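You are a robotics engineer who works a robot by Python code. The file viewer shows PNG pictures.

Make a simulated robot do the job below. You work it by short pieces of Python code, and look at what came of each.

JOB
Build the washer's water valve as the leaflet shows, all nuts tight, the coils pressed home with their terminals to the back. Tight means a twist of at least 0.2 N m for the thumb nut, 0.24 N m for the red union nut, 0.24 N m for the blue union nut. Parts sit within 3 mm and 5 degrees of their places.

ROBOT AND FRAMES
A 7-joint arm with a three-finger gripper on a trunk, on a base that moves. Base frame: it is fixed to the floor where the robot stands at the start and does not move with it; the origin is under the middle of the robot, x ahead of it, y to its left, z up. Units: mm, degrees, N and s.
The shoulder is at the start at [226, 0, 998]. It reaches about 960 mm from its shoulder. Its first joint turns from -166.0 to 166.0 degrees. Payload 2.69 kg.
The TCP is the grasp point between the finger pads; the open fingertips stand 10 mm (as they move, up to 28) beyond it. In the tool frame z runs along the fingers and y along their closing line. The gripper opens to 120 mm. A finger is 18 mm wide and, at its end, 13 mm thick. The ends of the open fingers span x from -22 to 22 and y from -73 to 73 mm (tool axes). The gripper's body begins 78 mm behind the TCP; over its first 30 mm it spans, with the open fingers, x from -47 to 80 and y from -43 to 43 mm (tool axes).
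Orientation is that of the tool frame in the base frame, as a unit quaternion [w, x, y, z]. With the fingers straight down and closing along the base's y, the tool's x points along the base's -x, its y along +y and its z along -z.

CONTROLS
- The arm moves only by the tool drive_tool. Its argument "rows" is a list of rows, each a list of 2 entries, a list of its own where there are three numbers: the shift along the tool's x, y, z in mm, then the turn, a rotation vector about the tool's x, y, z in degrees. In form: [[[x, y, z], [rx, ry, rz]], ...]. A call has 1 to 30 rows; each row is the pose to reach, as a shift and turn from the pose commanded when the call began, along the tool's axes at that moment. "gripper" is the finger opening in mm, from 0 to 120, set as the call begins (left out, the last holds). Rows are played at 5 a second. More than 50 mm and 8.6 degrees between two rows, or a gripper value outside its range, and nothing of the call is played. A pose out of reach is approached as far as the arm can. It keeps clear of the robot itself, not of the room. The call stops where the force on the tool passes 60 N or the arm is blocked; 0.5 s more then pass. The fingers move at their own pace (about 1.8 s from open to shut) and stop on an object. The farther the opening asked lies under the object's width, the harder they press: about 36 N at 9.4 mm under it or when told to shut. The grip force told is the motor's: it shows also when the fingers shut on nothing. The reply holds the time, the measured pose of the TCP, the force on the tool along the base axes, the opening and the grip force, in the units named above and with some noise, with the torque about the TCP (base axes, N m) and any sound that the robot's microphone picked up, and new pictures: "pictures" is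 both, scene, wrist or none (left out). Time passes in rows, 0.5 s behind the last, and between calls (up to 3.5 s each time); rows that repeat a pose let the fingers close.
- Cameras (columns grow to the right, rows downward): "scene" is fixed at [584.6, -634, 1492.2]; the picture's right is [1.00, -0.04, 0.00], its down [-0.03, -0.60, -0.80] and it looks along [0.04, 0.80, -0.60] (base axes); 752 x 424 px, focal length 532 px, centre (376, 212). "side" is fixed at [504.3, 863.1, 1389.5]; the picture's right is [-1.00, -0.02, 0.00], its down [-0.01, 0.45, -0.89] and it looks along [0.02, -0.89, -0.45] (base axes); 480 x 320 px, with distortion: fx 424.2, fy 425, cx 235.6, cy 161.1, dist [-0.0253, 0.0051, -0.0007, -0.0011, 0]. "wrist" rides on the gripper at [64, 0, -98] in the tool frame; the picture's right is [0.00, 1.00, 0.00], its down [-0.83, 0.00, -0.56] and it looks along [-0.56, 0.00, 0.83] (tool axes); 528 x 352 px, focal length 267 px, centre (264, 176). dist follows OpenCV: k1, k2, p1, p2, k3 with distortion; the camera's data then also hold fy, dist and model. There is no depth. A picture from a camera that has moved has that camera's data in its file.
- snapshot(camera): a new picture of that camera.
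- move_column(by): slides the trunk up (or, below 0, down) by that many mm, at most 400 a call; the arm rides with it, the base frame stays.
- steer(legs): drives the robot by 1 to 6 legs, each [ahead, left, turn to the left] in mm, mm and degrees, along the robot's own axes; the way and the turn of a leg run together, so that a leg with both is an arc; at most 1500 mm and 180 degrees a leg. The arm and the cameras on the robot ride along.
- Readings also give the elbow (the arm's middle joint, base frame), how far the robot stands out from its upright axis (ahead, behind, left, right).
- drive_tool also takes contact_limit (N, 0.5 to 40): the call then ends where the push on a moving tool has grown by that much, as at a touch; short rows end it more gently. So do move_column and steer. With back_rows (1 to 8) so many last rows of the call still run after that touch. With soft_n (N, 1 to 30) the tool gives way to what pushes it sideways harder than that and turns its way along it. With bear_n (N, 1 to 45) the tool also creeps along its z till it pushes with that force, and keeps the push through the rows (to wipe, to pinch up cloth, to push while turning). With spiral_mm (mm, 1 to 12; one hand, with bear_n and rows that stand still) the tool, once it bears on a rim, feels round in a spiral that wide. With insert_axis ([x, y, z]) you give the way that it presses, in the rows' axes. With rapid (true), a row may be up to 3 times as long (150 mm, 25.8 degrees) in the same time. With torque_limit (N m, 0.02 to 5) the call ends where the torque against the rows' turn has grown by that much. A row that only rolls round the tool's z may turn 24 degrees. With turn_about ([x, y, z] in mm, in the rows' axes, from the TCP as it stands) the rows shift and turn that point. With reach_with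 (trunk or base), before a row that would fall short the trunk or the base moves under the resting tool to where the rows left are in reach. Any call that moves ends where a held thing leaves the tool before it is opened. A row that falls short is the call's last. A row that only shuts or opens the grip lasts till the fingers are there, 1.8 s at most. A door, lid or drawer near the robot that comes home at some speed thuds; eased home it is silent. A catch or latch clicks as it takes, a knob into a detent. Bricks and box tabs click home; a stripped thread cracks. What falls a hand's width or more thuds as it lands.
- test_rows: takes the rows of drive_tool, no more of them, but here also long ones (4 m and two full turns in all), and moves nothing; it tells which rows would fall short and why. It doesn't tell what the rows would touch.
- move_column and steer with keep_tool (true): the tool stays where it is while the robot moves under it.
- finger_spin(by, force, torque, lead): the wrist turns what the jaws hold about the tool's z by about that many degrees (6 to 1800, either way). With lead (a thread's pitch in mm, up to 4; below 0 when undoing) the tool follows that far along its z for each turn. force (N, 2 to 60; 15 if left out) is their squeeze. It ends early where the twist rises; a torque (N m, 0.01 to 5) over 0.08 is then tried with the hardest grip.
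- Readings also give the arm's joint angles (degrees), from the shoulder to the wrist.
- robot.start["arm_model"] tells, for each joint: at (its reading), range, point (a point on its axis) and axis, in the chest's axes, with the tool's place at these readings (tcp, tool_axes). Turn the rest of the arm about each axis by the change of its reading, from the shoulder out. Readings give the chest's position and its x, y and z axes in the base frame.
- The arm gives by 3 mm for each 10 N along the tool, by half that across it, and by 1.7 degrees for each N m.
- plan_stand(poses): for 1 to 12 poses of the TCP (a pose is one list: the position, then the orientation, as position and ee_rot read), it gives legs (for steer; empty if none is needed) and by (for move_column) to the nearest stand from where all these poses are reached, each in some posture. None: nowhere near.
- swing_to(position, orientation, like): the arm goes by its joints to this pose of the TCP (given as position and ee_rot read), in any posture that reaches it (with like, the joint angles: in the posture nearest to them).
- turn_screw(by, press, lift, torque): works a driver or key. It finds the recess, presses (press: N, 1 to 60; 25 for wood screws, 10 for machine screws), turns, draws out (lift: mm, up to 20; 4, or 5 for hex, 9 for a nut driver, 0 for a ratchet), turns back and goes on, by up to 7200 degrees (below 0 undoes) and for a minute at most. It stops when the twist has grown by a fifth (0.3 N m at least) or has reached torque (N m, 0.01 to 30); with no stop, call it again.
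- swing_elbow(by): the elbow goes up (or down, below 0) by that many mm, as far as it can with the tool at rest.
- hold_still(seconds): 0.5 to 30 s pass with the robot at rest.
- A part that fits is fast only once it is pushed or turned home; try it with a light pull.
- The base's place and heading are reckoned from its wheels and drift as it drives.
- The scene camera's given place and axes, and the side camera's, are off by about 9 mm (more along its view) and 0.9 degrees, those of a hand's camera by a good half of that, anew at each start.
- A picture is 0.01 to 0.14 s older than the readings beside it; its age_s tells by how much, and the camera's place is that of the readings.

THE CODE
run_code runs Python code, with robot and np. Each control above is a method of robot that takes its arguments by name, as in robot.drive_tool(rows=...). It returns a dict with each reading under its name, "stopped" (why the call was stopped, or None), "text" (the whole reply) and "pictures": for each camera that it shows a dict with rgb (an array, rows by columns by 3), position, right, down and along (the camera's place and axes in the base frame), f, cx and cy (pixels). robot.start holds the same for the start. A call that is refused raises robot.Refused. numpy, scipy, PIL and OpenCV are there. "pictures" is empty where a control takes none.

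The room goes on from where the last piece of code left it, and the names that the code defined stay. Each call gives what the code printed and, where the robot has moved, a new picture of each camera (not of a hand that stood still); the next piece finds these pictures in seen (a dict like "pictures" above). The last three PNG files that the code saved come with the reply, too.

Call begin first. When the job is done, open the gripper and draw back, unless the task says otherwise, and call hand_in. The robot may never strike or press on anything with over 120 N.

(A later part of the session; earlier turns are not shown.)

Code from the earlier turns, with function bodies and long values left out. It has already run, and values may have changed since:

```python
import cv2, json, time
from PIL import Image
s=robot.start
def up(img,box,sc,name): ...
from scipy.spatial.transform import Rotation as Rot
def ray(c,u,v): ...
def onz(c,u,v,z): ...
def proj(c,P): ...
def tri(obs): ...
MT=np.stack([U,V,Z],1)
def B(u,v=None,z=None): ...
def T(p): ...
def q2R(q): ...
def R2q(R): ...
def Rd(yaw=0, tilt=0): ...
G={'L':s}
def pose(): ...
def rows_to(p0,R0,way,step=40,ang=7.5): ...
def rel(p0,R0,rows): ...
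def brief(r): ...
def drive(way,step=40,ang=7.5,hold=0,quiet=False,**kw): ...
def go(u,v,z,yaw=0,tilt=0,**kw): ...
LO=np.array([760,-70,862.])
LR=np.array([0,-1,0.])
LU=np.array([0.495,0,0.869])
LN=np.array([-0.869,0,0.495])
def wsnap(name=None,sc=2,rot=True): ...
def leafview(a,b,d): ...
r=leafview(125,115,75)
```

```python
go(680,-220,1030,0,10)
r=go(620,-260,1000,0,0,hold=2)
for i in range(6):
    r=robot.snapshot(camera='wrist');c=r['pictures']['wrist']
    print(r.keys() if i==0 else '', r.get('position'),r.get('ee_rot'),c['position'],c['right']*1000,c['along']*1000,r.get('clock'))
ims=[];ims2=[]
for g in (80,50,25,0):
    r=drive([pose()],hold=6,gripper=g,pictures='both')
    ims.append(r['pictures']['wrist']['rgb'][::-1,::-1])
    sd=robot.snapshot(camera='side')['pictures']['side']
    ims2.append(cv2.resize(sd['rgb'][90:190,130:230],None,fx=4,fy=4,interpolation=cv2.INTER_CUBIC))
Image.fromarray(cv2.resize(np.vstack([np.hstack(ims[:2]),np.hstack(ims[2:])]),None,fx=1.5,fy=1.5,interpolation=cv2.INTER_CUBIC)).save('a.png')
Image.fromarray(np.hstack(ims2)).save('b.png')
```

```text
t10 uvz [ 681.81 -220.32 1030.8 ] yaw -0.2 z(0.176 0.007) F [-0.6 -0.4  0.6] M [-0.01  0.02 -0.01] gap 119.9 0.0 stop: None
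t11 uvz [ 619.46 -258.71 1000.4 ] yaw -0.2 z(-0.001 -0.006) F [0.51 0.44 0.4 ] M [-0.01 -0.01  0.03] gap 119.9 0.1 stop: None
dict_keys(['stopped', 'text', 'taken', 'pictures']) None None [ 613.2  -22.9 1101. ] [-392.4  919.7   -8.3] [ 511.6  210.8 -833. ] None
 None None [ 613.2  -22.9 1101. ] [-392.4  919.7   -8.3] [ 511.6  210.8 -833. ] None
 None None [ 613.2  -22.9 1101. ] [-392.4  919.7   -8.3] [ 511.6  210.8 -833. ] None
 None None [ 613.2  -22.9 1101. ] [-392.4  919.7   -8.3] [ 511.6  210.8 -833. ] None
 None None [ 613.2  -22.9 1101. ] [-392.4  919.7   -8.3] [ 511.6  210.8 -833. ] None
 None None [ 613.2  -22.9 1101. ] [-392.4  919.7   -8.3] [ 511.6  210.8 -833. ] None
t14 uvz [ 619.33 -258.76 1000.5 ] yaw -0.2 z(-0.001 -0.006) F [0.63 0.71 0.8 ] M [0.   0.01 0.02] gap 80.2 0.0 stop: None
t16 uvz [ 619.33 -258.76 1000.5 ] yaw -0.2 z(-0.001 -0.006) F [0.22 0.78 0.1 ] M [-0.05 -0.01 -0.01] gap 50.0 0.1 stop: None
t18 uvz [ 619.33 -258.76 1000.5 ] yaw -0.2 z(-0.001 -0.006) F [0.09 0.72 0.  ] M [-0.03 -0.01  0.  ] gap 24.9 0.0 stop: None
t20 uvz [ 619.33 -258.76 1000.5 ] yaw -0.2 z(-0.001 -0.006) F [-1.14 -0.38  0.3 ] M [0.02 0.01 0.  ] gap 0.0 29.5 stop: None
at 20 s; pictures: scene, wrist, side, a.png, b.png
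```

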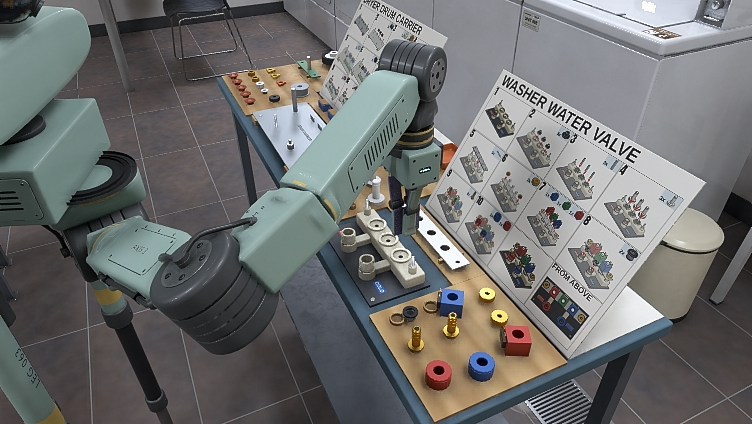

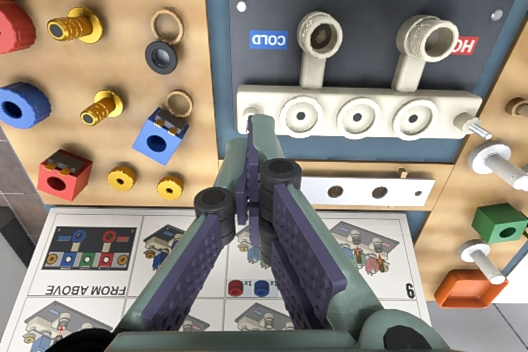

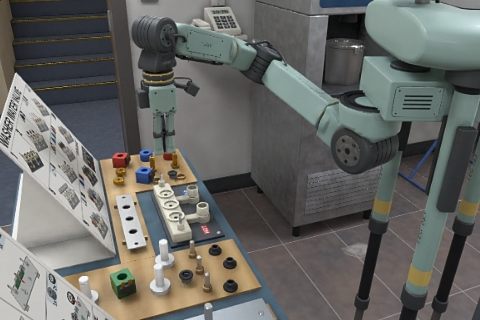

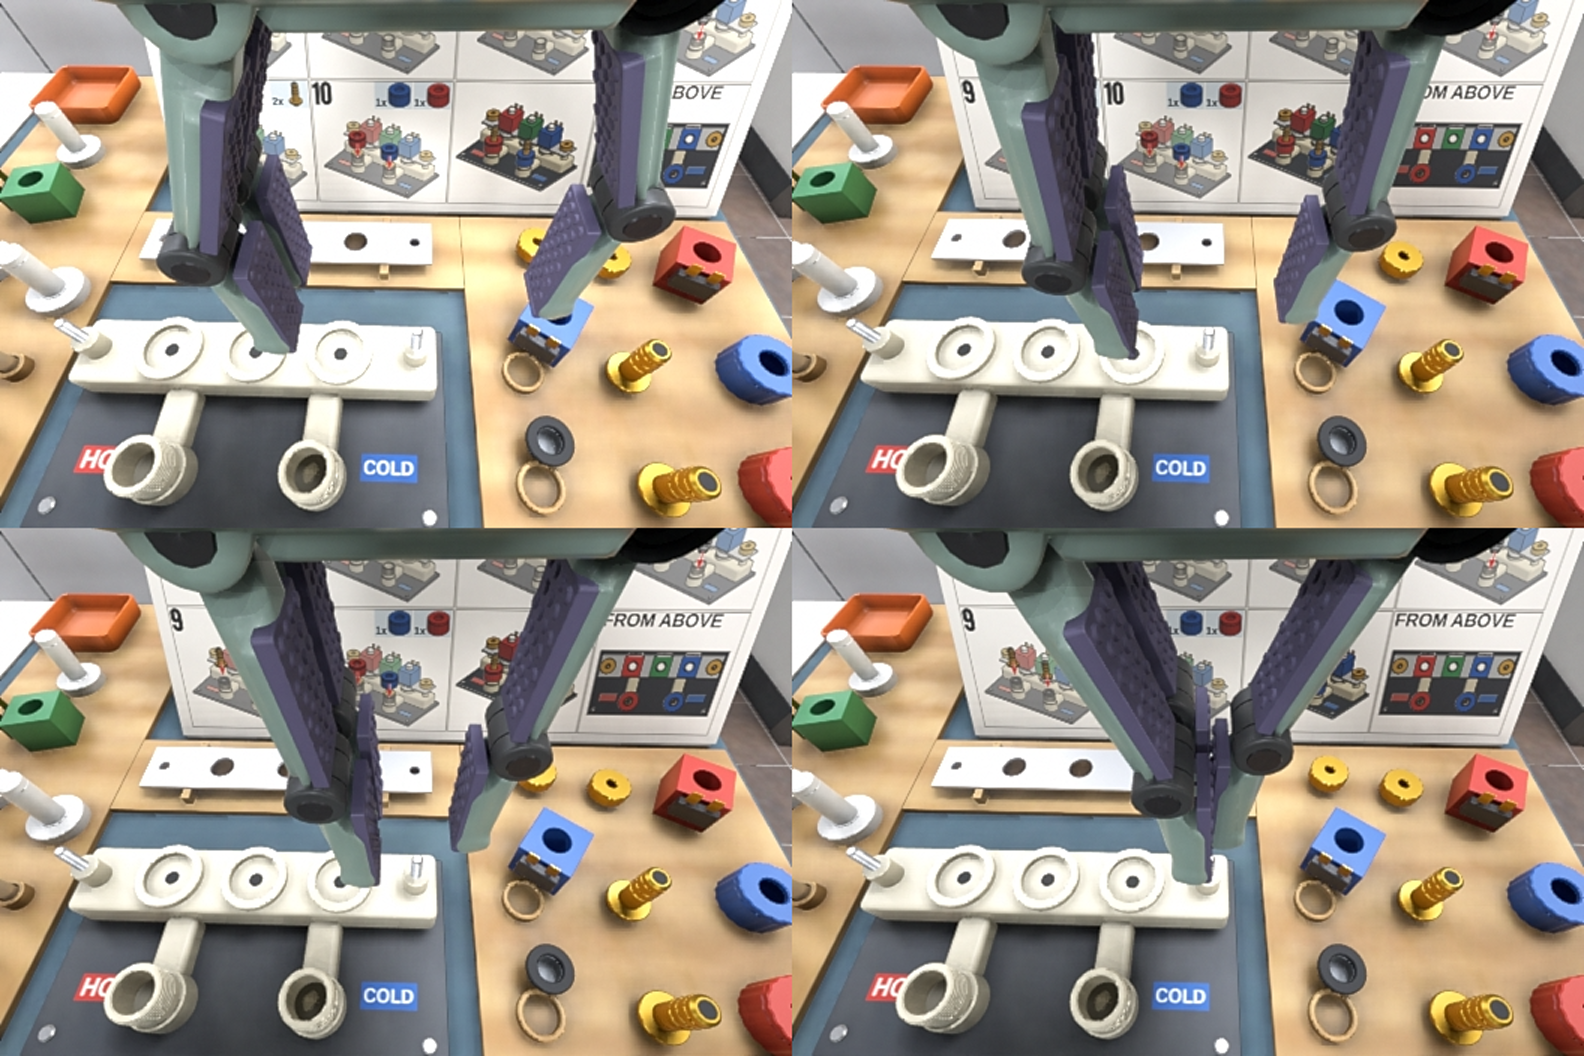

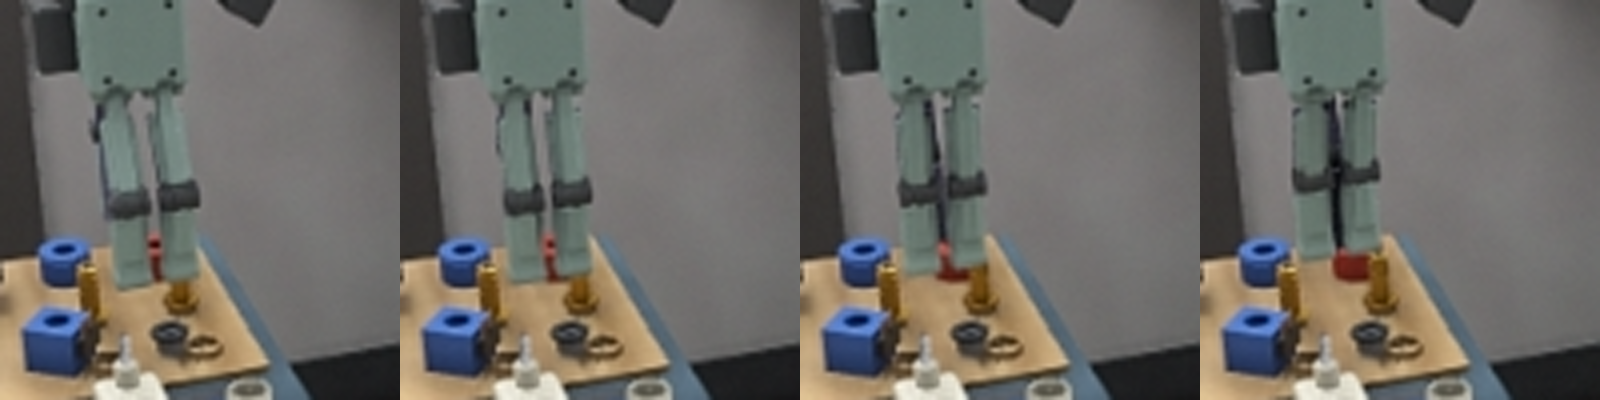

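```python
DB=[]
def shot(u,v,z,yaw=0,tilt=0,**kw):
    r=go(u,v,z,yaw,tilt,hold=2,pictures='wrist',quiet=True,**kw)
    return keep(r)
def keep(r,pr=True):
    c=dict(r['pictures']['wrist']);c['tcp']=np.array(r['position']);c['R']=q2R(r['ee_rot']);c['q']=np.array(r['joint angles']);c['gap']=r['finger_gap']
    c['chest']=np.array(r['chest position']);c['chax']=np.array(r['chest axes'])
    DB.append(c)
    Rc=np.stack([c['right'],c['down'],c['along']],1)
    if pr: print(len(DB)-1,T(c['tcp']),'cam in tool',c['R'].T@(c['position']-c['tcp']),np.degrees(Rot.from_matrix(c['R'].T@Rc).as_rotvec()),'q',c['q'],'el',r['elbow'][2],r['stopped'])
    return c
drive([pose()],hold=8,gripper=120)
for a in [(620,-260,1000,0,0),(620,-190,1000,0,0),(620,-100,1000,0,0),(620,-10,1000,0,0),(640,60,1010,0,-15),(640,-50,1010,0,-20),(660,-140,1010,0,-25),(660,-250,1010,0,-25),(660,-380,1010,0,-20),(620,-400,1000,0,0)]:
    shot(*a)
def sheet(idx,name,cols=3,sc=1,rot=True):
    ims=[]
    for i in idx:
        im=np.ascontiguousarray(DB[i]['rgb'][::-1,::-1] if rot else DB[i]['rgb']).copy()
        im=cv2.resize(im,None,fx=sc,fy=sc,interpolation=cv2.INTER_CUBIC)
        cv2.putText(im,str(i%len(DB)),(5,25),0,0.8,(255,255,0),2);ims.append(im)
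    while len(ims)%cols: ims.append(np.zeros_like(ims[0]))
    Image.fromarray(np.vstack([np.hstack(ims[i:i+cols]) for i in range(0,len(ims),cols)])).save(name)
sheet(range(10),'a.png')
```

```text
t23 uvz [ 619.33 -258.76 1000.5 ] yaw -0.2 z(-0.001 -0.006) F [0.56 0.3  0.4 ] M [ 0.01 -0.    0.  ] gap 120.0 0.1 stop: None
0 [ 620.4  -260.84 1000.4 ] cam in tool [ 62.75  -0.73 -99.33] [-26.46 -26.44  86.88] q [  54.2  107.1  -67.3  102.2  -67.5  107.3 -148.4] el 1115.0 None
1 [ 620.69 -188.51 1000.6 ] cam in tool [ 63.23  -1.58 -99.  ] [-26.55 -26.25  86.81] q [  48.6  109.1  -67.2  106.6  -64.4  104.9 -137.4] el 1130.4 None
2 [ 621.63 -101.56 1000.3 ] cam in tool [ 64.54  -1.03 -97.07] [-26.44 -26.5   87.01] q [  39.6  112.6  -68.6  108.9  -61.3  101.3 -126.7] el 1146.9 None
3 [ 617.04   -9.23 1000.9 ] cam in tool [ 63.22  -0.56 -98.4 ] [-26.37 -26.46  87.07] q [  26.7  113.7  -69.6  107.9  -60.8  100.5 -114.9] el 1151.3 None
4 [ 642.76   59.81 1006.1 ] cam in tool [ 63.6   -0.4  -99.97] [-26.49 -26.42  86.94] q [   8.4  113.1  -78.2   87.3  -52.8  109.  -115. ] el 1144.9 None
5 [ 638.43  -52.53 1009.5 ] cam in tool [ 65.18   2.01 -98.93] [-26.53 -26.34  86.93] q [  21.6  110.7  -75.4   89.6  -51.8  115.3 -124. ] el 1131.5 None
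6 [ 659.69 -137.82 1009.  ] cam in tool [ 63.59  -0.79 -98.76] [-26.38 -26.31  86.88] q [  26.1  119.8  -90.5   79.9  -46.   115.4 -144.3] el 1178.1 None
7 [ 660.6  -238.04 1009.5 ] cam in tool [ 65.36  -0.35 -99.83] [-26.42 -26.27  86.88] q [  32.7  123.5  -97.9   75.   -47.5  115.2 -160.6] el 1192.5 None
8 [ 658.31 -329.19 1010.3 ] cam in tool [ 63.03  -2.06 -99.24] [-26.58 -26.42  86.98] q [  38.3  122.2  -98.7   69.3  -54.3  115.4 -172.6] el 1184.4 None
9 [ 620.43 -398.72  999.6 ] cam in tool [ 63.09  -1.73 -98.75] [-26.37 -26.44  86.94] q [  62.3  113.7  -78.2   87.7  -66.4  101.6 -172.7] el 1148.0 None
at 34 s; pictures: scene, wrist, side, a.png
```

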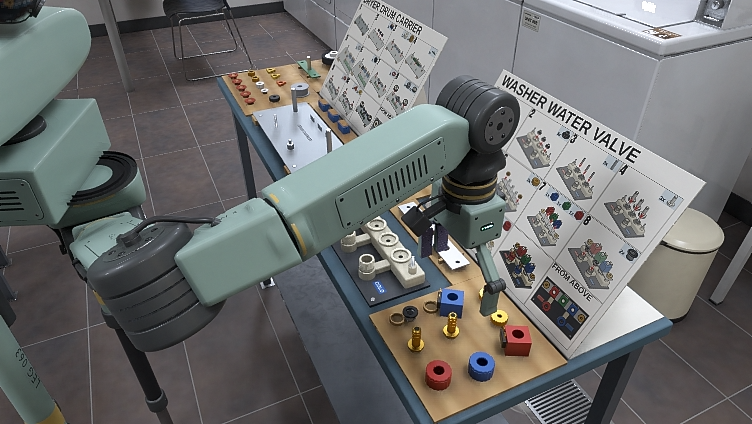

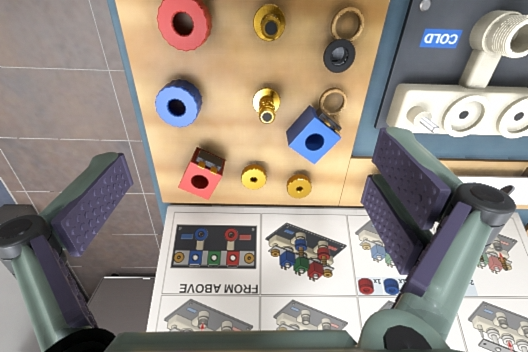

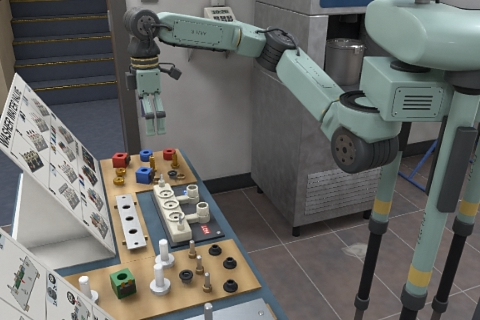

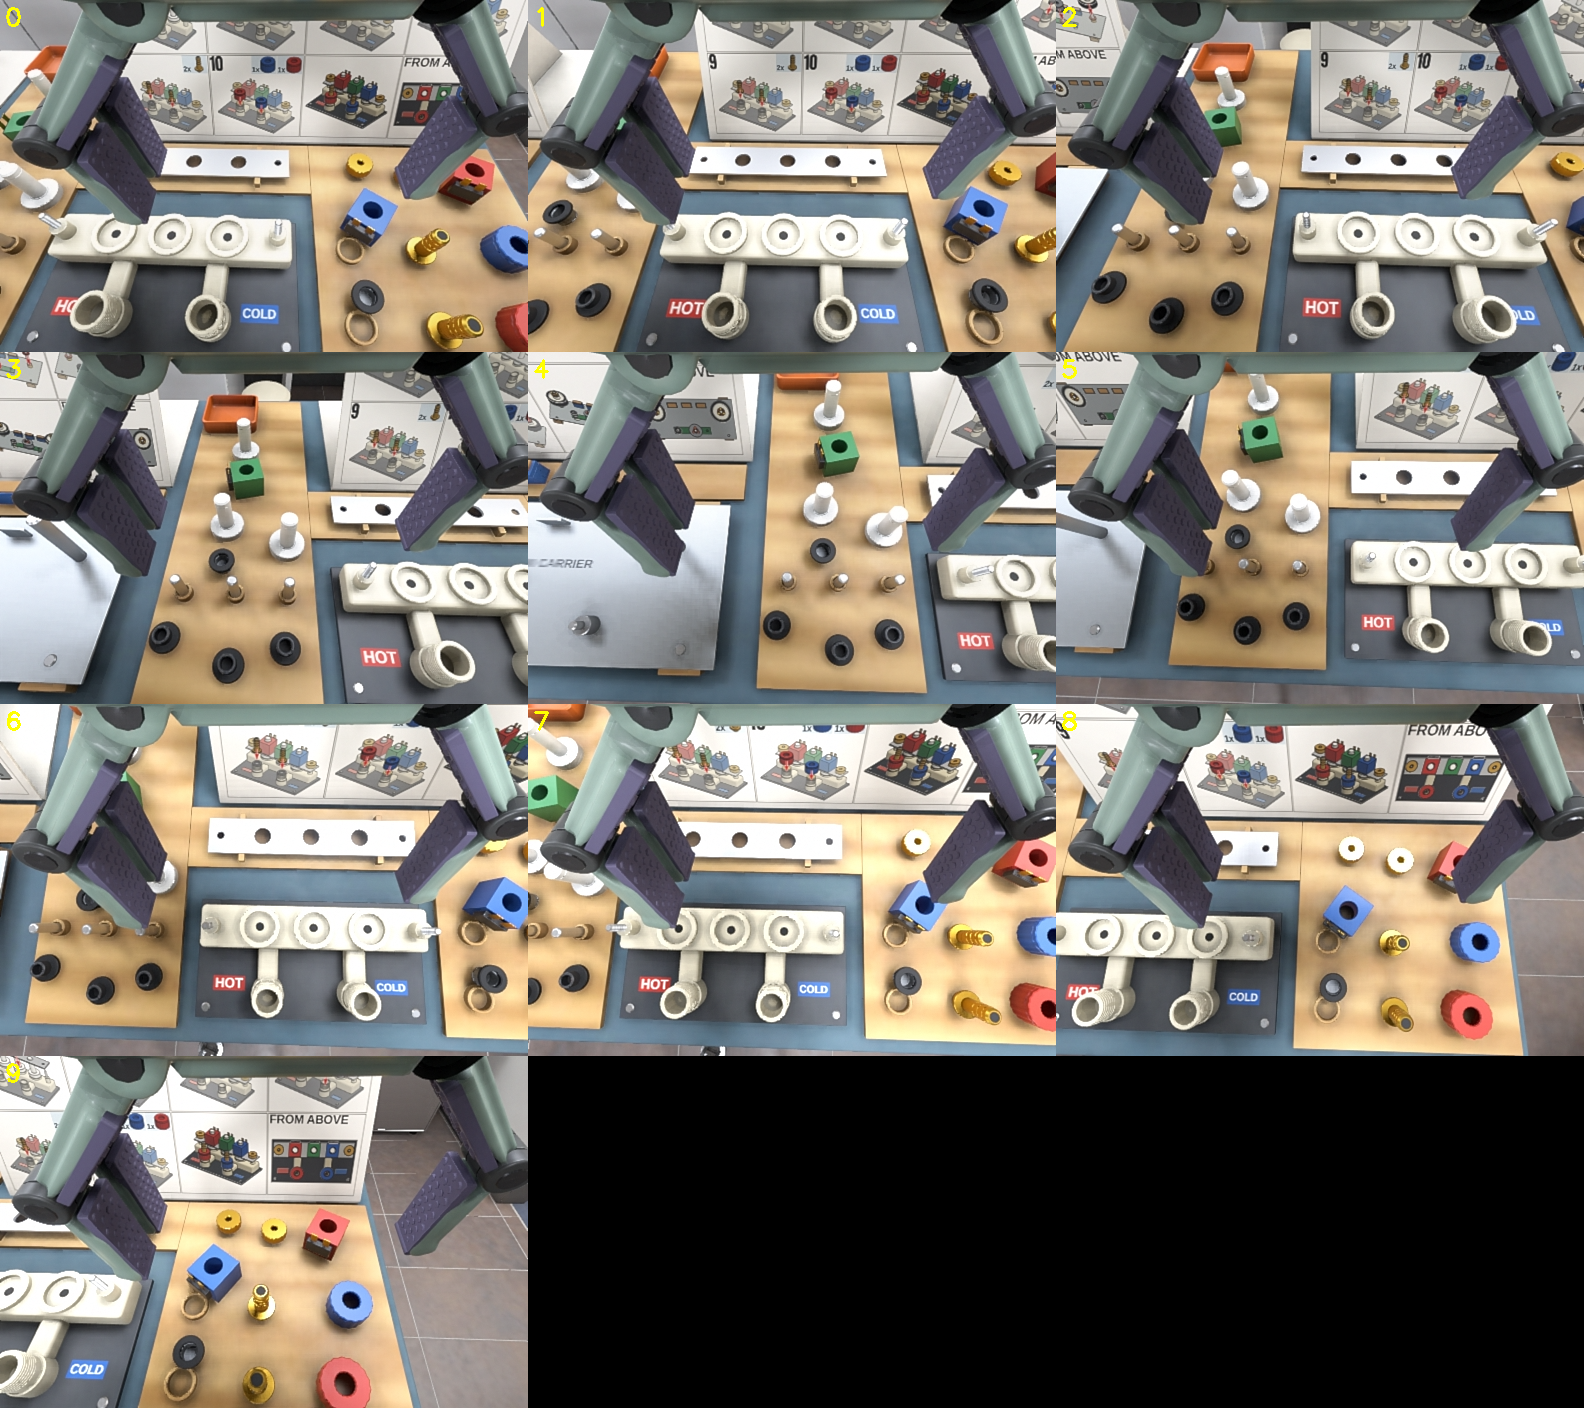

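```python
for a in [(640,-330,1000,-45,0),(640,-300,990,-90,0),(640,-180,1000,-90,0),(620,-80,1000,-90,0),(620,40,1000,-90,0),(640,-20,1000,-135,0),(660,-20,1000,-180,0),(650,-120,1000,-180,0),(650,-200,1000,-180,0),(650,-290,1000,-180,0),(650,-400,1000,-180,0),(630,-300,1000,-225,0),(630,-250,1000,-270,0),(620,-130,1000,-270,0),(620,-30,1000,-240,0)]:
    shot(*a)
sheet(range(10,25),'a.png')
```

```text
10 [ 639.83 -327.43 1001.1 ] cam in tool [ 62.79  -0.05 -99.12] [-26.48 -26.24  87.02] q [  57.4  114.5  -76.8   92.6  -64.7  100.8 -117.2] el 1153.7 None
11 [ 640.59 -301.57  989.6 ] cam in tool [ 65.45   0.66 -99.71] [-26.45 -26.44  86.93] q [ 56.4 113.8 -76.5  96.2 -64.6  99.7 -68.3] el 1148.6 None
12 [ 639.33 -179.15  999.9 ] cam in tool [ 64.17   0.19 -98.2 ] [-26.69 -26.31  86.98] q [ 47.4 114.8 -72.6 103.5 -61.   99.4 -50.2] el 1157.9 None
13 [620.13 -80.29 998.6 ] cam in tool [  63.26   -0.86 -100.79] [-26.51 -26.28  86.8 ] q [ 37.8 115.5 -70.2 109.1 -59.5  98.7 -35. ] el 1165.8 None
14 [ 621.31   40.99 1000.7 ] cam in tool [ 62.73  -0.13 -98.64] [-26.48 -26.27  86.91] q [ 18.7 113.8 -70.8 105.2 -61.8 100.6 -19.8] el 1151.8 None
15 [638.15 -21.45 999.9 ] cam in tool [ 64.42  -0.33 -99.35] [-26.49 -26.53  86.78] q [ 27.4 115.4 -72.3 104.5 -60.4  98.9  15.6] el 1161.6 None
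16 [660.98 -19.62 999.9 ] cam in tool [ 64.82  -0.06 -99.45] [-26.52 -26.43  86.84] q [ 24.8 116.1 -75.1  99.8 -61.2  98.9  57.9] el 1162.7 None
17 [ 650.47 -119.89 1000.9 ] cam in tool [ 65.37   0.35 -99.7 ] [-26.51 -26.35  86.79] q [ 38.3 112.6 -71.2 103.2 -63.5 101.7  47.8] el 1145.5 None
18 [ 648.87 -198.62 1000.9 ] cam in tool [ 65.19   1.2  -97.51] [-26.45 -26.27  86.89] q [ 46.1 110.1 -70.6 100.7 -65.6 103.9  38.3] el 1134.4 None
19 [ 651.75 -289.36 1002.2 ] cam in tool [ 63.91   0.8  -97.7 ] [-26.5  -26.68  86.92] q [ 51.9 108.4 -71.2  94.2 -69.7 106.4  25.4] el 1124.3 None
20 [ 647.53 -402.18  996.7 ] cam in tool [ 64.41  -1.6  -98.79] [-26.51 -26.28  86.97] q [ 56.1 108.3 -75.   82.1 -72.9 106.7   7.9] el 1117.5 None
21 [ 632.   -299.55 1001.3 ] cam in tool [ 65.31  -1.15 -98.41] [-26.6  -26.34  86.89] q [ 57.7 115.2 -75.7  97.  -63.1 100.1  66.8] el 1157.8 None
22 [ 630.2  -249.79  997.8 ] cam in tool [ 65.11  -0.35 -99.32] [-26.41 -26.41  86.91] q [ 55.3 114.9 -73.9 101.8 -61.9  98.8 119.5] el 1160.2 None
23 [ 620.06 -130.34 1000.4 ] cam in tool [  64.91   -0.74 -100.65] [-26.53 -26.28  86.96] q [ 44.5 115.2 -70.  108.7 -59.7  99.1 138.2] el 1161.0 None
24 [620.43 -28.38 998.9 ] cam in tool [ 65.29   0.35 -98.88] [-26.49 -26.42  86.91] q [ 29.7 114.1 -69.9 108.  -60.3  99.9 122.1] el 1156.9 None
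at 56 s; pictures: scene, wrist, side, a.png
```

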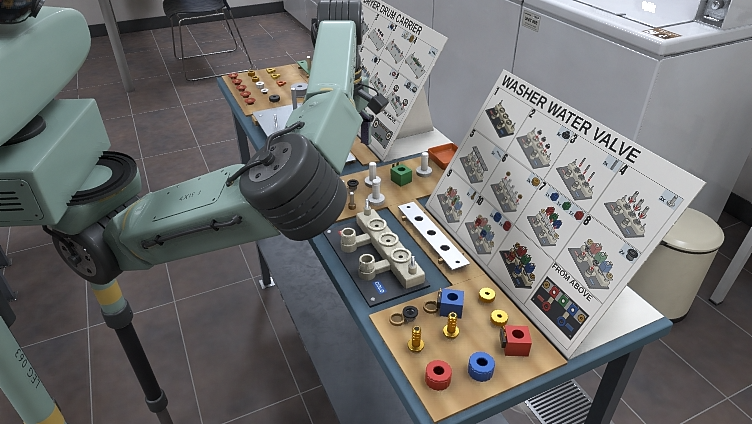

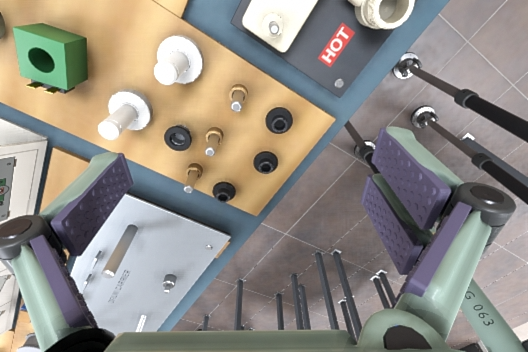

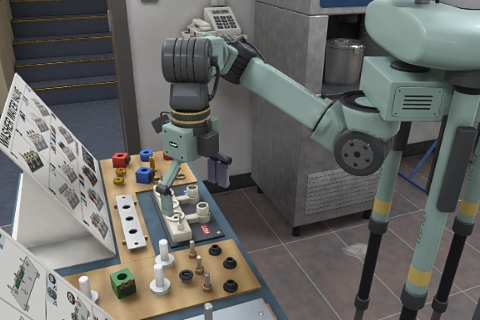

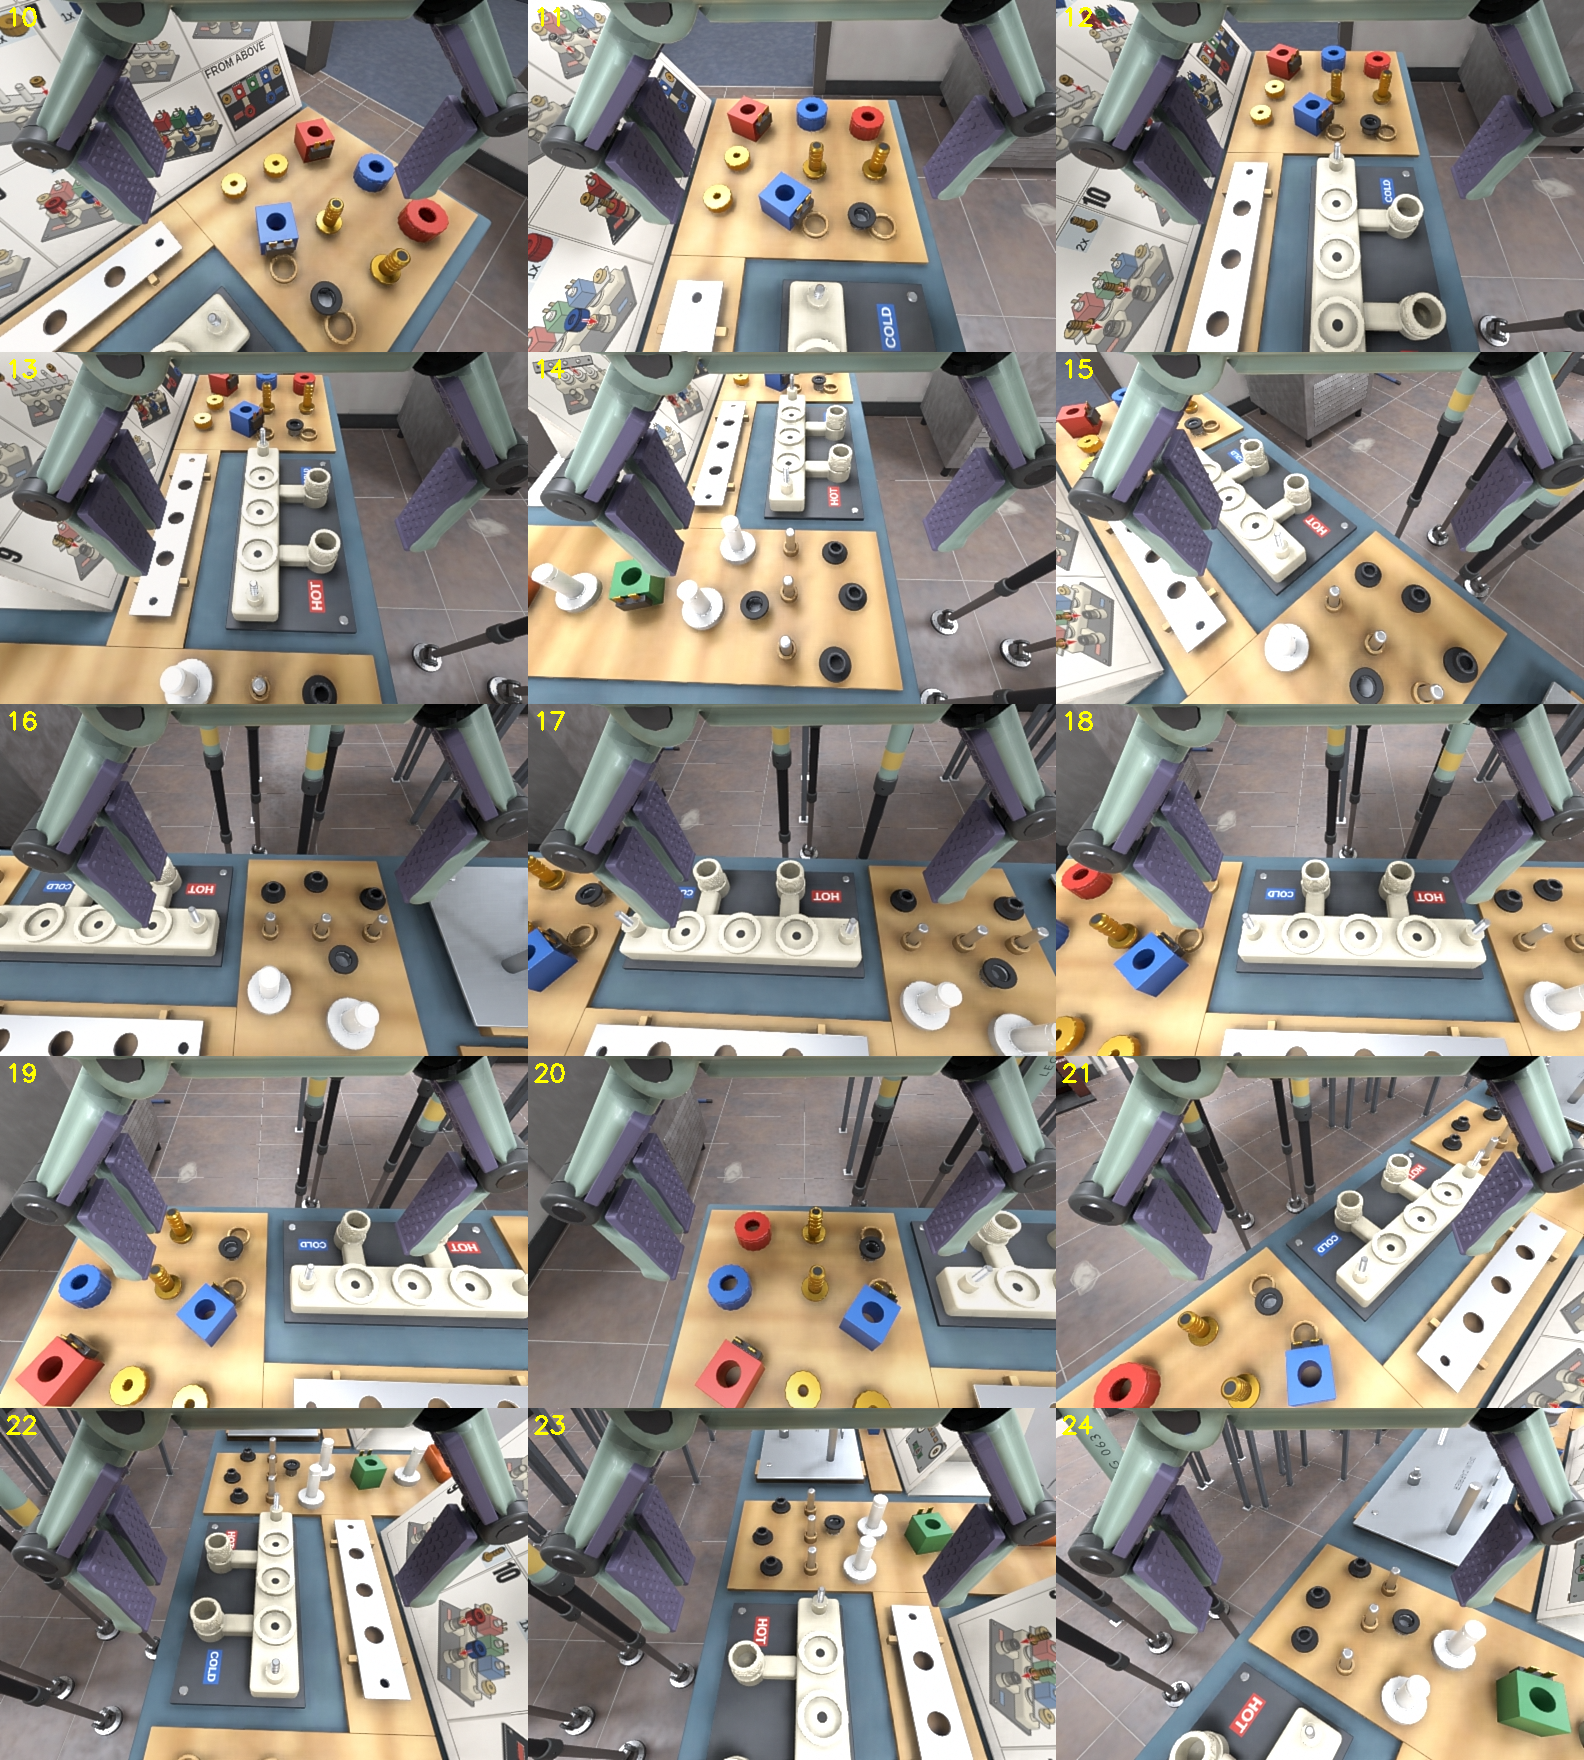

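```python
def ro(i,x,y): return (DB[i],527-x,351-y)
rough={
'd0':tri([ro(1,198,234),ro(18,361,233),ro(13,257,202)]),
'd1':tri([ro(1,255,235),ro(18,304,231),ro(13,260,160)]),
'd2':tri([ro(1,312,237),ro(18,247,230),ro(13,261,125)]),
'hot':tri([ro(2,266,308),ro(17,298,192),ro(13,316,244)]),
'cold':tri([ro(0,259,314),ro(19,311,189),ro(12,331,190)]),
'p0':tri([ro(6,220,131),ro(13,153,249),ro(21,487,172)]),
'p4':tri([ro(6,402,134),ro(11,169,297),ro(21,389,304)]),
's0':tri([ro(2,237,339),ro(17,317,174),ro(13,344,268)]),
's1':tri([ro(9,109,352)  ,ro(19,292,171),ro(11,384,297)][1:]+[ro(7,304,310)]),
}
for k,(P,e) in rough.items(): print(k,T(P),e)
```

```text
d0 [ 632.4 -128.8  895.6] [9.95, 7.1, 7.35]
d1 [ 630.51 -174.15  896.48] [10.44, 7.35, 7.56]
d2 [ 629.19 -219.46  896.82] [9.61, 7.33, 6.55]
hot [582.33 -96.25 878.76] [9.64, 8.82, 7.13]
cold [ 578.95 -249.24  874.17] [10.08, 6.25, 6.42]
p0 [720.96 -92.45 881.49] [4.89, 9.2, 7.76]
p4 [ 714.41 -264.81  891.31] [2.97, 9.32, 6.42]
s0 [562.54 -76.17 880.14] [9.62, 8.51, 7.26]
s1 [ 567.07 -267.32  895.03] [6.92, 6.52, 3.81]
at 56 s; pictures: none, as the robot has not moved
```

```python
from scipy.optimize import least_squares
def RC(c): 
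    M=np.stack([c['right'],c['down'],c['along']],1); u_,_,vt=np.linalg.svd(M); return u_@vt
def corr(c,x):
    R=RC(c); R2=R@Rot.from_rotvec(x[3:6]).as_matrix()
    d=dict(c);d['position']=np.array(c['position'])+R@x[:3];d['right'],d['down'],d['along']=R2.T
    if len(x)>6: d['f']=c['f']*(1+x[6])
    return d
man={'d0':[(1,198,234),(18,361,233),(13,257,202),(0,116,234),(2,302,234),(23,292,246),(12,281,325),(6,259,223)],
'd1':[(1,255,235),(18,304,231),(13,260,160),(0,170,235),(2,359,235),(23,293,309),(12,280,257),(6,313,224)],
'd2':[(1,312,237),(18,247,230),(13,261,125),(0,226,236),(2,418,237),(22,275,218),(12,280,204),(6,367,225)],
'hot':[(2,266,308),(17,298,192),(13,316,244),(3,380,305),(6,229,279)],'cold':[(0,259,314),(19,311,189),(12,331,190),(9,86,313)],
'p0':[(6,220,131),(13,153,249),(21,487,172),(1,176,159)],'p4':[(6,402,134),(11,169,297),(21,389,304),(1,344,162)]}
obs=[(k,i,527-x,351-y) for k,l in man.items() for i,x,y in l]
def ba(obs,P0,x0,loss='soft_l1'):
    names=sorted({o[0] for o in obs});n=len(x0)
    def res(x):
        cs={i:corr(DB[i],x[:n]) for i in {o[1] for o in obs}}
        P=x[n:].reshape(-1,3)
        return np.concatenate([proj(cs[i],P[names.index(k)])-[u,v] for k,i,u,v in obs])
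    sol=least_squares(res,np.r_[x0,np.concatenate([P0[k] for k in names])],loss=loss,x_scale='jac')
    return sol.x[:n],dict(zip(names,sol.x[n:].reshape(-1,3))),sol.fun.reshape(-1,2)
X,PT,e=ba(obs,{k:v[0] for k,v in rough.items()},np.zeros(6))
print(X[:3],np.degrees(X[3:6]),np.sqrt((e**2).mean()))
for k in PT: print(k,T(PT[k]))
print(np.round(e,1).tolist())
```

```text
[ 4.64 -0.79 -8.82] [-0.02  1.    0.21] 0.6172164762887673
cold [ 578.09 -249.47  866.01]
d0 [ 635.33 -126.2   891.02]
d1 [ 634.29 -173.74  891.91]
d2 [ 633.18 -221.67  891.58]
hot [581.76 -96.12 867.12]
p0 [725.25 -86.43 878.47]
p4 [ 720.79 -264.98  878.92]
[[-0.5, -0.8], [-0.3, -0.6], [0.7, -0.3], [0.5, 0.3], [0.6, 0.2], [0.7, 0.8], [-0.5, 1.5], [-0.8, 0.2], [0.5, -0.6], [-0.4, -0.8], [1.4, -0.1], [-0.0, -0.0], [-0.2, -0.1], [-0.1, 0.3], [-0.8, 1.5], [-0.3, -0.1], [0.2, -0.0], [-0.5, -0.5], [0.4, -0.8], [-0.4, -1.0], [0.0, -0.0], [-0.9, 0.9], [-0.2, 1.9], [-0.6, -0.5], [1.0, -0.4], [0.5, 0.3], [1.1, -0.0], [-0.3, -0.1], [-0.0, 0.2], [0.3, -0.7], [-0.4, -0.6], [-0.8, 0.7], [-0.3, 0.8], [-0.7, 0.3], [0.3, -0.3], [0.2, 0.5], [0.0, -0.3], [-0.4, -0.0], [0.5, -0.3], [1.2, -0.0], [0.6, 0.3]]
at 56 s; pictures: none, as the robot has not moved
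```

```python
def projv(c,P):
    q=P-c['position'];z=q@c['along']
    return np.stack([c['cx']+c['f']*(q@c['right'])/z,c['cy']+c.get('fy',c['f'])*(q@c['down'])/z],-1)
def rect(c,u0,v0,z,half,res=0.25,halfv=None):
    # top view in table frame: up = +u, left = +v
    hv=halfv or half
    a=np.arange(-half,half+1e-6,res);b=np.arange(-hv,hv+1e-6,res)
    uu,vv=np.meshgrid(u0-a,v0-b,indexing='ij')
    P=np.stack([uu,vv,np.full_like(uu,z)],-1)@MT.T
    px=projv(c,P).astype(np.float32)
    return cv2.remap(c['rgb'],px[...,0],px[...,1],cv2.INTER_CUBIC),uu,vv,px
# finger mask at full opening
st=np.stack([d['rgb'].astype(float) for d in DB])
fm=np.zeros((352,528),np.uint8)
cv2.fillPoly(fm,[np.array([[0,212],[40,208],[92,150],[127,148],[137,184],[84,258],[75,270],[100,325],[360,325],[392,305],[402,280],[358,202],[366,170],[378,124],[412,126],[468,178],[520,185],[520,230],[490,240],[440,330],[440,352],[0,352]])],1)
fm=cv2.dilate(fm,np.ones((5,5),np.uint8))
PT['p1']=PT['p0']+(PT['p4']-PT['p0'])*(89.3-47.8)/178.6;PT['p2']=(PT['p0']+PT['p4'])/2;PT['p3']=PT['p0']+(PT['p4']-PT['p0'])*(89.3+47.8)/178.6
spec={'d0':('dark',7),'d1':('dark',7),'d2':('dark',7),'p0':('dark',8),'p4':('dark',8),'p1':('dark',13),'p2':('dark',13),'p3':('dark',13),'hot':('red',22),'cold':('blue',22)}
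def detect(c,P,kind,half):
    t=T(P)
    if (P-c['position'])@c['along']<50: return None
    im,uu,vv,px=rect(c,*t,half)
    rr=np.hypot(uu-t[0],vv-t[1]);ins=rr<half
    if kind!='dark': ins=(abs(uu-t[0])<12)&(abs(vv-t[1])<20)
    x=px[ins]
    if x[:,0].min()<1 or x[:,0].max()>526 or x[:,1].min()<1 or x[:,1].max()>350: return None
    if fm[x[:,1].round().astype(int),x[:,0].round().astype(int)].any(): return None
    f=im.astype(float)
    if kind=='dark':
        g=f[...,2];hi=np.median(g[ins&(rr>half-1.5)]);lo=np.percentile(g[ins],8)
        if hi-lo<50: return None
        m=(g<(hi*0.55+lo*0.45))&ins
    else:
        g=f[...,0]-f[...,2] if kind=='red' else f[...,2]-f[...,0]
        m=(g>(35 if kind=='red' else 65))&ins
        m=cv2.morphologyEx(m.astype(np.uint8),cv2.MORPH_CLOSE,np.ones((15,15),np.uint8))>0
    cs,_=cv2.findContours(m.astype(np.uint8),cv2.RETR_EXTERNAL,cv2.CHAIN_APPROX_NONE)
    if not cs: return None
    h=cv2.convexHull(max(cs,key=cv2.contourArea));M=cv2.moments(h)
    if M['m00']<20: return None
    p=B(t[0]+half-M['m01']/M['m00']*.25,t[1]+half-M['m10']/M['m00']*.25,t[2])
    return proj(c,p),M['m00']/16
for it in range(2):
    obs=[]
    for k,(kind,h) in spec.items():
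        l=[]
        for i in range(len(DB)):
            d=detect(corr(DB[i],X),PT[k],kind,h)
            if d: l.append((i,d))
        med=np.median([d[1] for i,d in l])
        l=[(i,d) for i,d in l if abs(d[1]/med-1)<(0.25 if h<10 else 0.1)]
        if it: print(k,len(l),'diam',2*np.sqrt(med/np.pi))
        obs+=[(k,i,*d[0]) for i,d in l]
    X,PT,e=ba(obs,PT,X[:6])
print(X[:3],np.degrees(X[3:6]),np.sqrt((e**2).mean()),len(obs))
for k in PT: print(k,T(PT[k]))
for i in range(len(DB)):
    m=[j for j,o in enumerate(obs) if o[1]==i]
    if m: print(i,len(m),e[m].mean(0),e[m].std(0))
X7,PT7,e7=ba(obs,PT,np.r_[X,0]);print(X7[:3],np.degrees(X7[3:6]),X7[6]*100,np.sqrt((e7**2).mean()))
```

```text
d0 17 diam 7.296391468680871
d1 16 diam 7.315452796283345
d2 16 diam 7.289571772388729
p0 10 diam 6.860763399172722
p4 12 diam 6.964371393546951
p1 8 diam 16.207567170095988
p2 11 diam 16.246798857556783
p3 9 diam 16.246798857556783
hot 15 diam 23.72155550694942
cold 11 diam 22.561411674442144
[ 5.   -3.97 -9.52] [-0.72  0.9   0.39] 0.7148405881503607 125
cold [ 578.37 -249.69  866.65]
d0 [ 635.48 -125.77  890.61]
d1 [ 634.2  -173.92  890.82]
d2 [ 632.8  -221.91  890.6 ]
hot [582.21 -95.34 867.73]
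p0 [725.4  -86.14 878.34]
p1 [ 725.03 -127.72  877.85]
p2 [ 723.48 -175.79  878.3 ]
p3 [ 721.94 -223.91  878.75]
p4 [ 721.1  -265.94  878.18]
0 6 [ 0.24 -0.44] [0.12 0.23]
1 9 [ 0.15 -0.58] [0.14 0.14]
2 7 [ 0.6  -0.02] [0.31 0.2 ]
3 5 [-0.04  1.04] [0.21 0.24]
4 2 [-0.75 -1.54] [0.23 0.1 ]
5 6 [-1.01  0.14] [0.35 0.14]
6 9 [-0.01 -0.12] [0.24 0.23]
7 7 [-0.46  1.24] [0.25 0.18]
8 4 [ 1.18 -0.89] [0.17 0.23]
9 2 [1.09 0.53] [0.17 0.13]
10 3 [-0.29  0.32] [0.14 0.09]
11 1 [-0.29  1.36] [0. 0.]
12 8 [-0.53  0.88] [0.09 0.35]
13 7 [ 0.67 -1.19] [0.32 0.21]
14 6 [-0.47  0.37] [0.07 0.24]
15 3 [ 0.47 -0.44] [0.3  0.08]
16 2 [-0.42  0.01] [0.32 0.06]
17 3 [-0.11 -0.14] [0.03 0.08]
18 4 [-0.61 -0.36] [0.22 0.12]
19 4 [ 0.81 -1.31] [0.35 0.1 ]
20 1 [-1.36 -1.02] [0. 0.]
21 10 [ 1.01 -0.16] [0.29 0.2 ]
22 9 [-1.01  0.52] [0.25 0.26]
23 6 [0.36 0.3 ] [0.21 0.31]
24 1 [-0.82  0.34] [0. 0.]
[ 4.95 -3.43 -7.45] [-0.62  0.91  0.4 ] -0.9460352520454983 0.7129215618328111
at 56 s; pictures: none, as the robot has not moved
```

```python
AM=s['arm_model']
def fk(q,chest=np.array([126.3,0.5,998.2])):
    p=np.array(AM['tcp'],float);R=np.array(AM['tool_axes']).T
    for j in range(6,-1,-1):
        Rj=Rot.from_rotvec(np.array(AM['axis'][j])/np.linalg.norm(AM['axis'][j])*np.radians(q[j]-AM['at'][j])).as_matrix()
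        o=np.array(AM['point'][j]);p=o+Rj@(p-o);R=Rj@R
    return p+chest,R
# nominal camera in tool
tc0=np.mean([c['R'].T@(c['position']-c['tcp']) for c in DB],0)
Rc0=Rot.from_matrix([c['R'].T@RC(c) for c in DB]).mean().as_matrix()
print(tc0,Rc0)
print('chest',np.mean([c['chest'] for c in DB],0),np.std([c['chest'] for c in DB],0))
def srcs(c):
    Rb=RC(c)@Rc0.T
    return (c['tcp'],c['R']),(c['position']-Rb@tc0,Rb),fk(c['q'])
for i,c in enumerate(DB):
    a,b,f=srcs(c)
    print(i,T(a[0]-f[0]),T(b[0]-f[0]),np.degrees(Rot.from_matrix(a[1]@f[1].T).as_rotvec()),np.degrees(Rot.from_matrix(b[1]@f[1].T).as_rotvec()),c['chest'],c['chax'][0])
```

```text
[ 64.19  -0.36 -99.02] [[ 0.   -0.83 -0.56]
 [ 1.    0.    0.  ]
 [ 0.   -0.56  0.83]]
chest [125.51   0.26 997.7 ] [0.82 0.74 0.91]
0 [-0.84 -0.52 -1.62] [ 0.64 -0.98 -1.29] [ 0.07  0.07 -0.02] [ 0.02  0.02 -0.01] [124.3   0.6 997. ] [1. 0. 0.]
1 [-0.63 -0.12 -0.4 ] [ 0.26 -1.05 -0.46] [-0.09 -0.08 -0.09] [-0.02 -0.02  0.05] [124.3   0.4 997. ] [ 1. -0.  0.]
2 [ 0.27 -0.32  0.63] [-0.   -1.27 -1.27] [0.01 0.06 0.13] [-0.04 -0.   -0.  ] [124.3   0.7 997.3] [1. 0. 0.]
3 [-1.64 -0.35  0.27] [-0.72 -0.88 -0.38] [0.12 0.05 0.05] [ 0.04  0.05 -0.13] [124.3   0.4 997.4] [ 1. -0.  0.]
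4 [-0.64  0.32 -0.83] [ 0.24  0.2  -0.05] [-0.06 -0.11  0.14] [-0.07 -0.15  0.11] [124.3   0.4 997.4] [ 1. -0.  0.]
5 [ 0.78 -2.   -0.82] [-0.18  0.46 -0.56] [-0.1  -0.04 -0.06] [-0.06 -0.02 -0.08] [124.4   0.5 997.1] [ 1.  0. -0.]
6 [-0.25 -0.14 -0.63] [-0.03 -0.6  -1.15] [-0.06 -0.01 -0.08] [-0.12  0.08 -0.02] [124.3   0.5 997.4] [1. 0. 0.]
7 [-0.56 -0.67 -0.9 ] [-1.5  -0.59  0.29] [ 0.03  0.04 -0.03] [0.02 0.15 0.01] [126.7   1.2 998.1] [1. 0. 0.]
8 [-0.58 -0.19 -0.31] [ 0.73 -1.88 -0.49] [-0.04  0.02 -0.05] [ 0.01 -0.05 -0.13] [126.8   1.1 997.8] [1. 0. 0.]
9 [-0.72 -0.18 -1.62] [ 0.33 -1.79 -1.93] [ 0.1  -0.05  0.15] [-0.01 -0.06  0.09] [125.4   0.2 997.9] [ 1.  0. -0.]
10 [-1.2   0.01 -1.28] [-0.04 -0.58 -1.28] [-0.24  0.07  0.03] [-0.11  0.12 -0.03] [125.7   1.  996.2] [1. 0. 0.]
11 [-0.65 -0.7  -1.78] [ 0.22  0.54 -1.08] [-0.   -0.01  0.11] [-0.04  0.03  0.07] [125.7   1.  996.3] [1. 0. 0.]
12 [-0.27 -0.18  0.06] [ 0.56 -0.33 -0.68] [ 0.13  0.19 -0.08] [ 0.13 -0.01 -0.11] [125.8  -0.1 997.9] [ 1. -0. -0.]
13 [-0.73 -0.76 -1.2 ] [-1.02 -1.61  0.54] [-0.03  0.06 -0.13] [0.01 0.04 0.01] [125.8  -0.1 997.5] [ 1. -0. -0.]
14 [-0.36  0.57 -1.01] [ 0.   -0.76 -1.47] [-0.02  0.1   0.05] [0.07 0.08 0.08] [126.1  -1.2 997.6] [ 1. -0. -0.]
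15 [-0.62 -1.06 -1.19] [-0.66 -0.97 -0.74] [ 0.01 -0.18  0.03] [-0.05 -0.02  0.11] [126.   -1.1 998. ] [1. 0. 0.]
16 [-1.17 -0.13 -1.11] [-0.64 -0.44 -0.61] [ 0.04 -0.   -0.01] [0.04 0.07 0.05] [126.    0.6 997.8] [1. 0. 0.]
17 [-0.93  0.08  0.92] [ 0.26 -0.74  1.61] [-0.02  0.03 -0.07] [-0.02  0.03  0.05] [126.    1.1 999.6] [1. 0. 0.]
18 [-1.61  0.25  1.99] [-0.47 -1.41  0.37] [-0.1   0.06 -0.02] [-0.1  -0.03  0.04] [126.    1.1 999.6] [1. 0. 0.]
19 [-0.56  0.68  1.56] [-1.19 -0.09  0.47] [ 0.02 -0.09  0.07] [ 0.09  0.17 -0.02] [126.    1.  999.6] [1. 0. 0.]
20 [-1.59 -2.48 -0.8 ] [-1.28 -1.35 -1.08] [-0.02  0.09 -0.02] [-0.08  0.01 -0.05] [125.3  -0.9 997.4] [1. 0. 0.]
21 [0.12 0.1  0.23] [ 1.28 -0.21 -0.33] [ 0.05 -0.09 -0.05] [-0.01 -0.01 -0.02] [125.3  -1.  997.3] [ 1.  0. -0.]
22 [-0.84 -0.    0.5 ] [-0.71 -0.97  0.77] [-0.03  0.09  0.1 ] [-0.03  0.01  0.09] [126.3   0.  998.7] [1. 0. 0.]
23 [-0.24 -0.45 -0.76] [-0.01 -1.22  0.84] [ 0.15 -0.01  0.06] [0.08 0.06 0.05] [126.2  -0.2 998.3] [ 1. -0.  0.]
24 [-0.86 -0.31 -1.12] [-0.9  -1.55 -1.22] [-0.1  -0.03 -0.02] [-0.06 -0.02 -0.03] [126.4  -0.7 996.4] [ 1. -0.  0.]
at 56 s; pictures: none, as the robot has not moved
```

```python
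def camfrom(c,p,R,x):
    d=dict(c);Rc=R@Rc0@Rot.from_rotvec(x[3:6]).as_matrix()
    d['position']=p+R@x[:3];d['right'],d['down'],d['along']=Rc.T
    return d
def ba2(obs,P0,x0,src):
    names=sorted({o[0] for o in obs});n=6;ids={o[1] for o in obs};ps={i:src(DB[i]) for i in ids}
    def res(x):
        cs={i:camfrom(DB[i],*ps[i],x[:n]) for i in ids}
        P=x[n:].reshape(-1,3)
        return np.concatenate([proj(cs[i],P[names.index(k)])-[u,v] for k,i,u,v in obs])
    sol=least_squares(res,np.r_[x0,np.concatenate([P0[k] for k in names])],x_scale='jac')
    return sol.x[:n],dict(zip(names,sol.x[n:].reshape(-1,3))),sol.fun.reshape(-1,2)
x0=np.r_[tc0+Rc0@X[:3],X[3:6]]
def avg(c):
    l=srcs(c);l=[l[0],l[1],fk(c['q'],c['chest'])]
    return np.mean([a for a,b in l],0),Rot.from_matrix([b for a,b in l]).mean().as_matrix()
for nm,f in [('tcp',lambda c:srcs(c)[0]),('cam',lambda c:srcs(c)[1]),('fk const',lambda c:fk(c['q'])),('fk chest',lambda c:fk(c['q'],c['chest'])),('avg',avg)]:
    x,P,e=ba2(obs,PT,x0,f);print(nm,x[:3],np.degrees(x[3:]),np.sqrt((e**2).mean()),T(P['d1']))
```

```text
tcp [  72.63    5.35 -102.62] [-0.71  0.76  0.49] 0.6460252070518758 [ 633.52 -173.06  889.11]
cam [  72.65    4.63 -104.89] [-0.68  0.9   0.39] 0.7134086681323284 [ 634.15 -173.89  890.85]
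fk const [  72.1     5.64 -103.95] [-0.58  0.64  0.36] 0.3809948984242502 [ 634.35 -173.09  890.15]
fk chest [  71.25    6.19 -102.8 ] [-0.44  0.51  0.19] 0.7792655273667772 [ 633.38 -172.78  888.41]
avg [  72.18    5.38 -103.41] [-0.61  0.72  0.36] 0.39071772378295205 [ 633.68 -173.24  889.45]
at 56 s; pictures: none, as the robot has not moved
```

```python
CH0=np.array([125.6,0.2,997.7])
def blend(c,w,k,wr=None):
    a,b,_=srcs(c);f=fk(c['q'],CH0);wr=w if wr is None else wr
    p=w*f[0]+(1-w)*((a[0]+b[0])/2-k*(c['chest']-CH0))
    return p,Rot.from_matrix([a[1],b[1],f[1]]).mean([(1-wr)/2,(1-wr)/2,wr]).as_matrix()
for w in (0,0.4,0.6,0.8,1):
    for k in (0,0.5,1):
        x,P,e=ba2(obs,PT,x0,lambda c:blend(c,w,k));print(w,k,x[:3],np.degrees(x[3:]),'%.3f'%np.sqrt((e**2).mean()),T(P['d1']))
```

```text
0 0 [  72.64    4.98 -103.74] [-0.69  0.83  0.44] 0.541 [ 633.83 -173.47  889.98]
0 0.5 [  73.08    4.7  -104.34] [-0.77  0.9   0.53] 0.743 [ 633.94 -173.63  890.6 ]
0 1 [  73.5     4.4  -104.96] [-0.83  0.97  0.62] 1.055 [ 634.04 -173.79  891.23]
0.4 0 [  72.43    5.24 -103.81] [-0.65  0.75  0.41] 0.364 [ 633.74 -173.32  889.84]
0.4 0.5 [  72.69    5.07 -104.17] [-0.69  0.8   0.46] 0.493 [ 633.8  -173.42  890.21]
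0.4 1 [  72.94    4.89 -104.54] [-0.73  0.84  0.52] 0.679 [ 633.86 -173.51  890.59]
0.6 0 [  72.32    5.37 -103.85] [-0.63  0.72  0.4 ] 0.321 [ 633.69 -173.25  889.77]
0.6 0.5 [  72.49    5.26 -104.09] [-0.66  0.75  0.43] 0.402 [ 633.73 -173.31  890.02]
0.6 1 [  72.66    5.14 -104.33] [-0.68  0.77  0.47] 0.518 [ 633.77 -173.37  890.27]
0.8 0 [  72.21    5.51 -103.9 ] [-0.61  0.68  0.38] 0.327 [ 633.64 -173.17  889.71]
0.8 0.5 [  72.3     5.45 -104.02] [-0.62  0.69  0.4 ] 0.359 [ 633.66 -173.2   889.83]
0.8 1 [  72.38    5.39 -104.14] [-0.63  0.71  0.41] 0.403 [ 633.68 -173.23  889.96]
1 0 [  72.1     5.64 -103.95] [-0.58  0.64  0.36] 0.381 [ 633.59 -173.1   889.65]
1 0.5 [  72.1     5.64 -103.95] [-0.58  0.64  0.36] 0.381 [ 633.59 -173.1   889.65]
1 1 [  72.1     5.64 -103.95] [-0.58  0.64  0.36] 0.381 [ 633.59 -173.1   889.65]
at 56 s; pictures: none, as the robot has not moved
```

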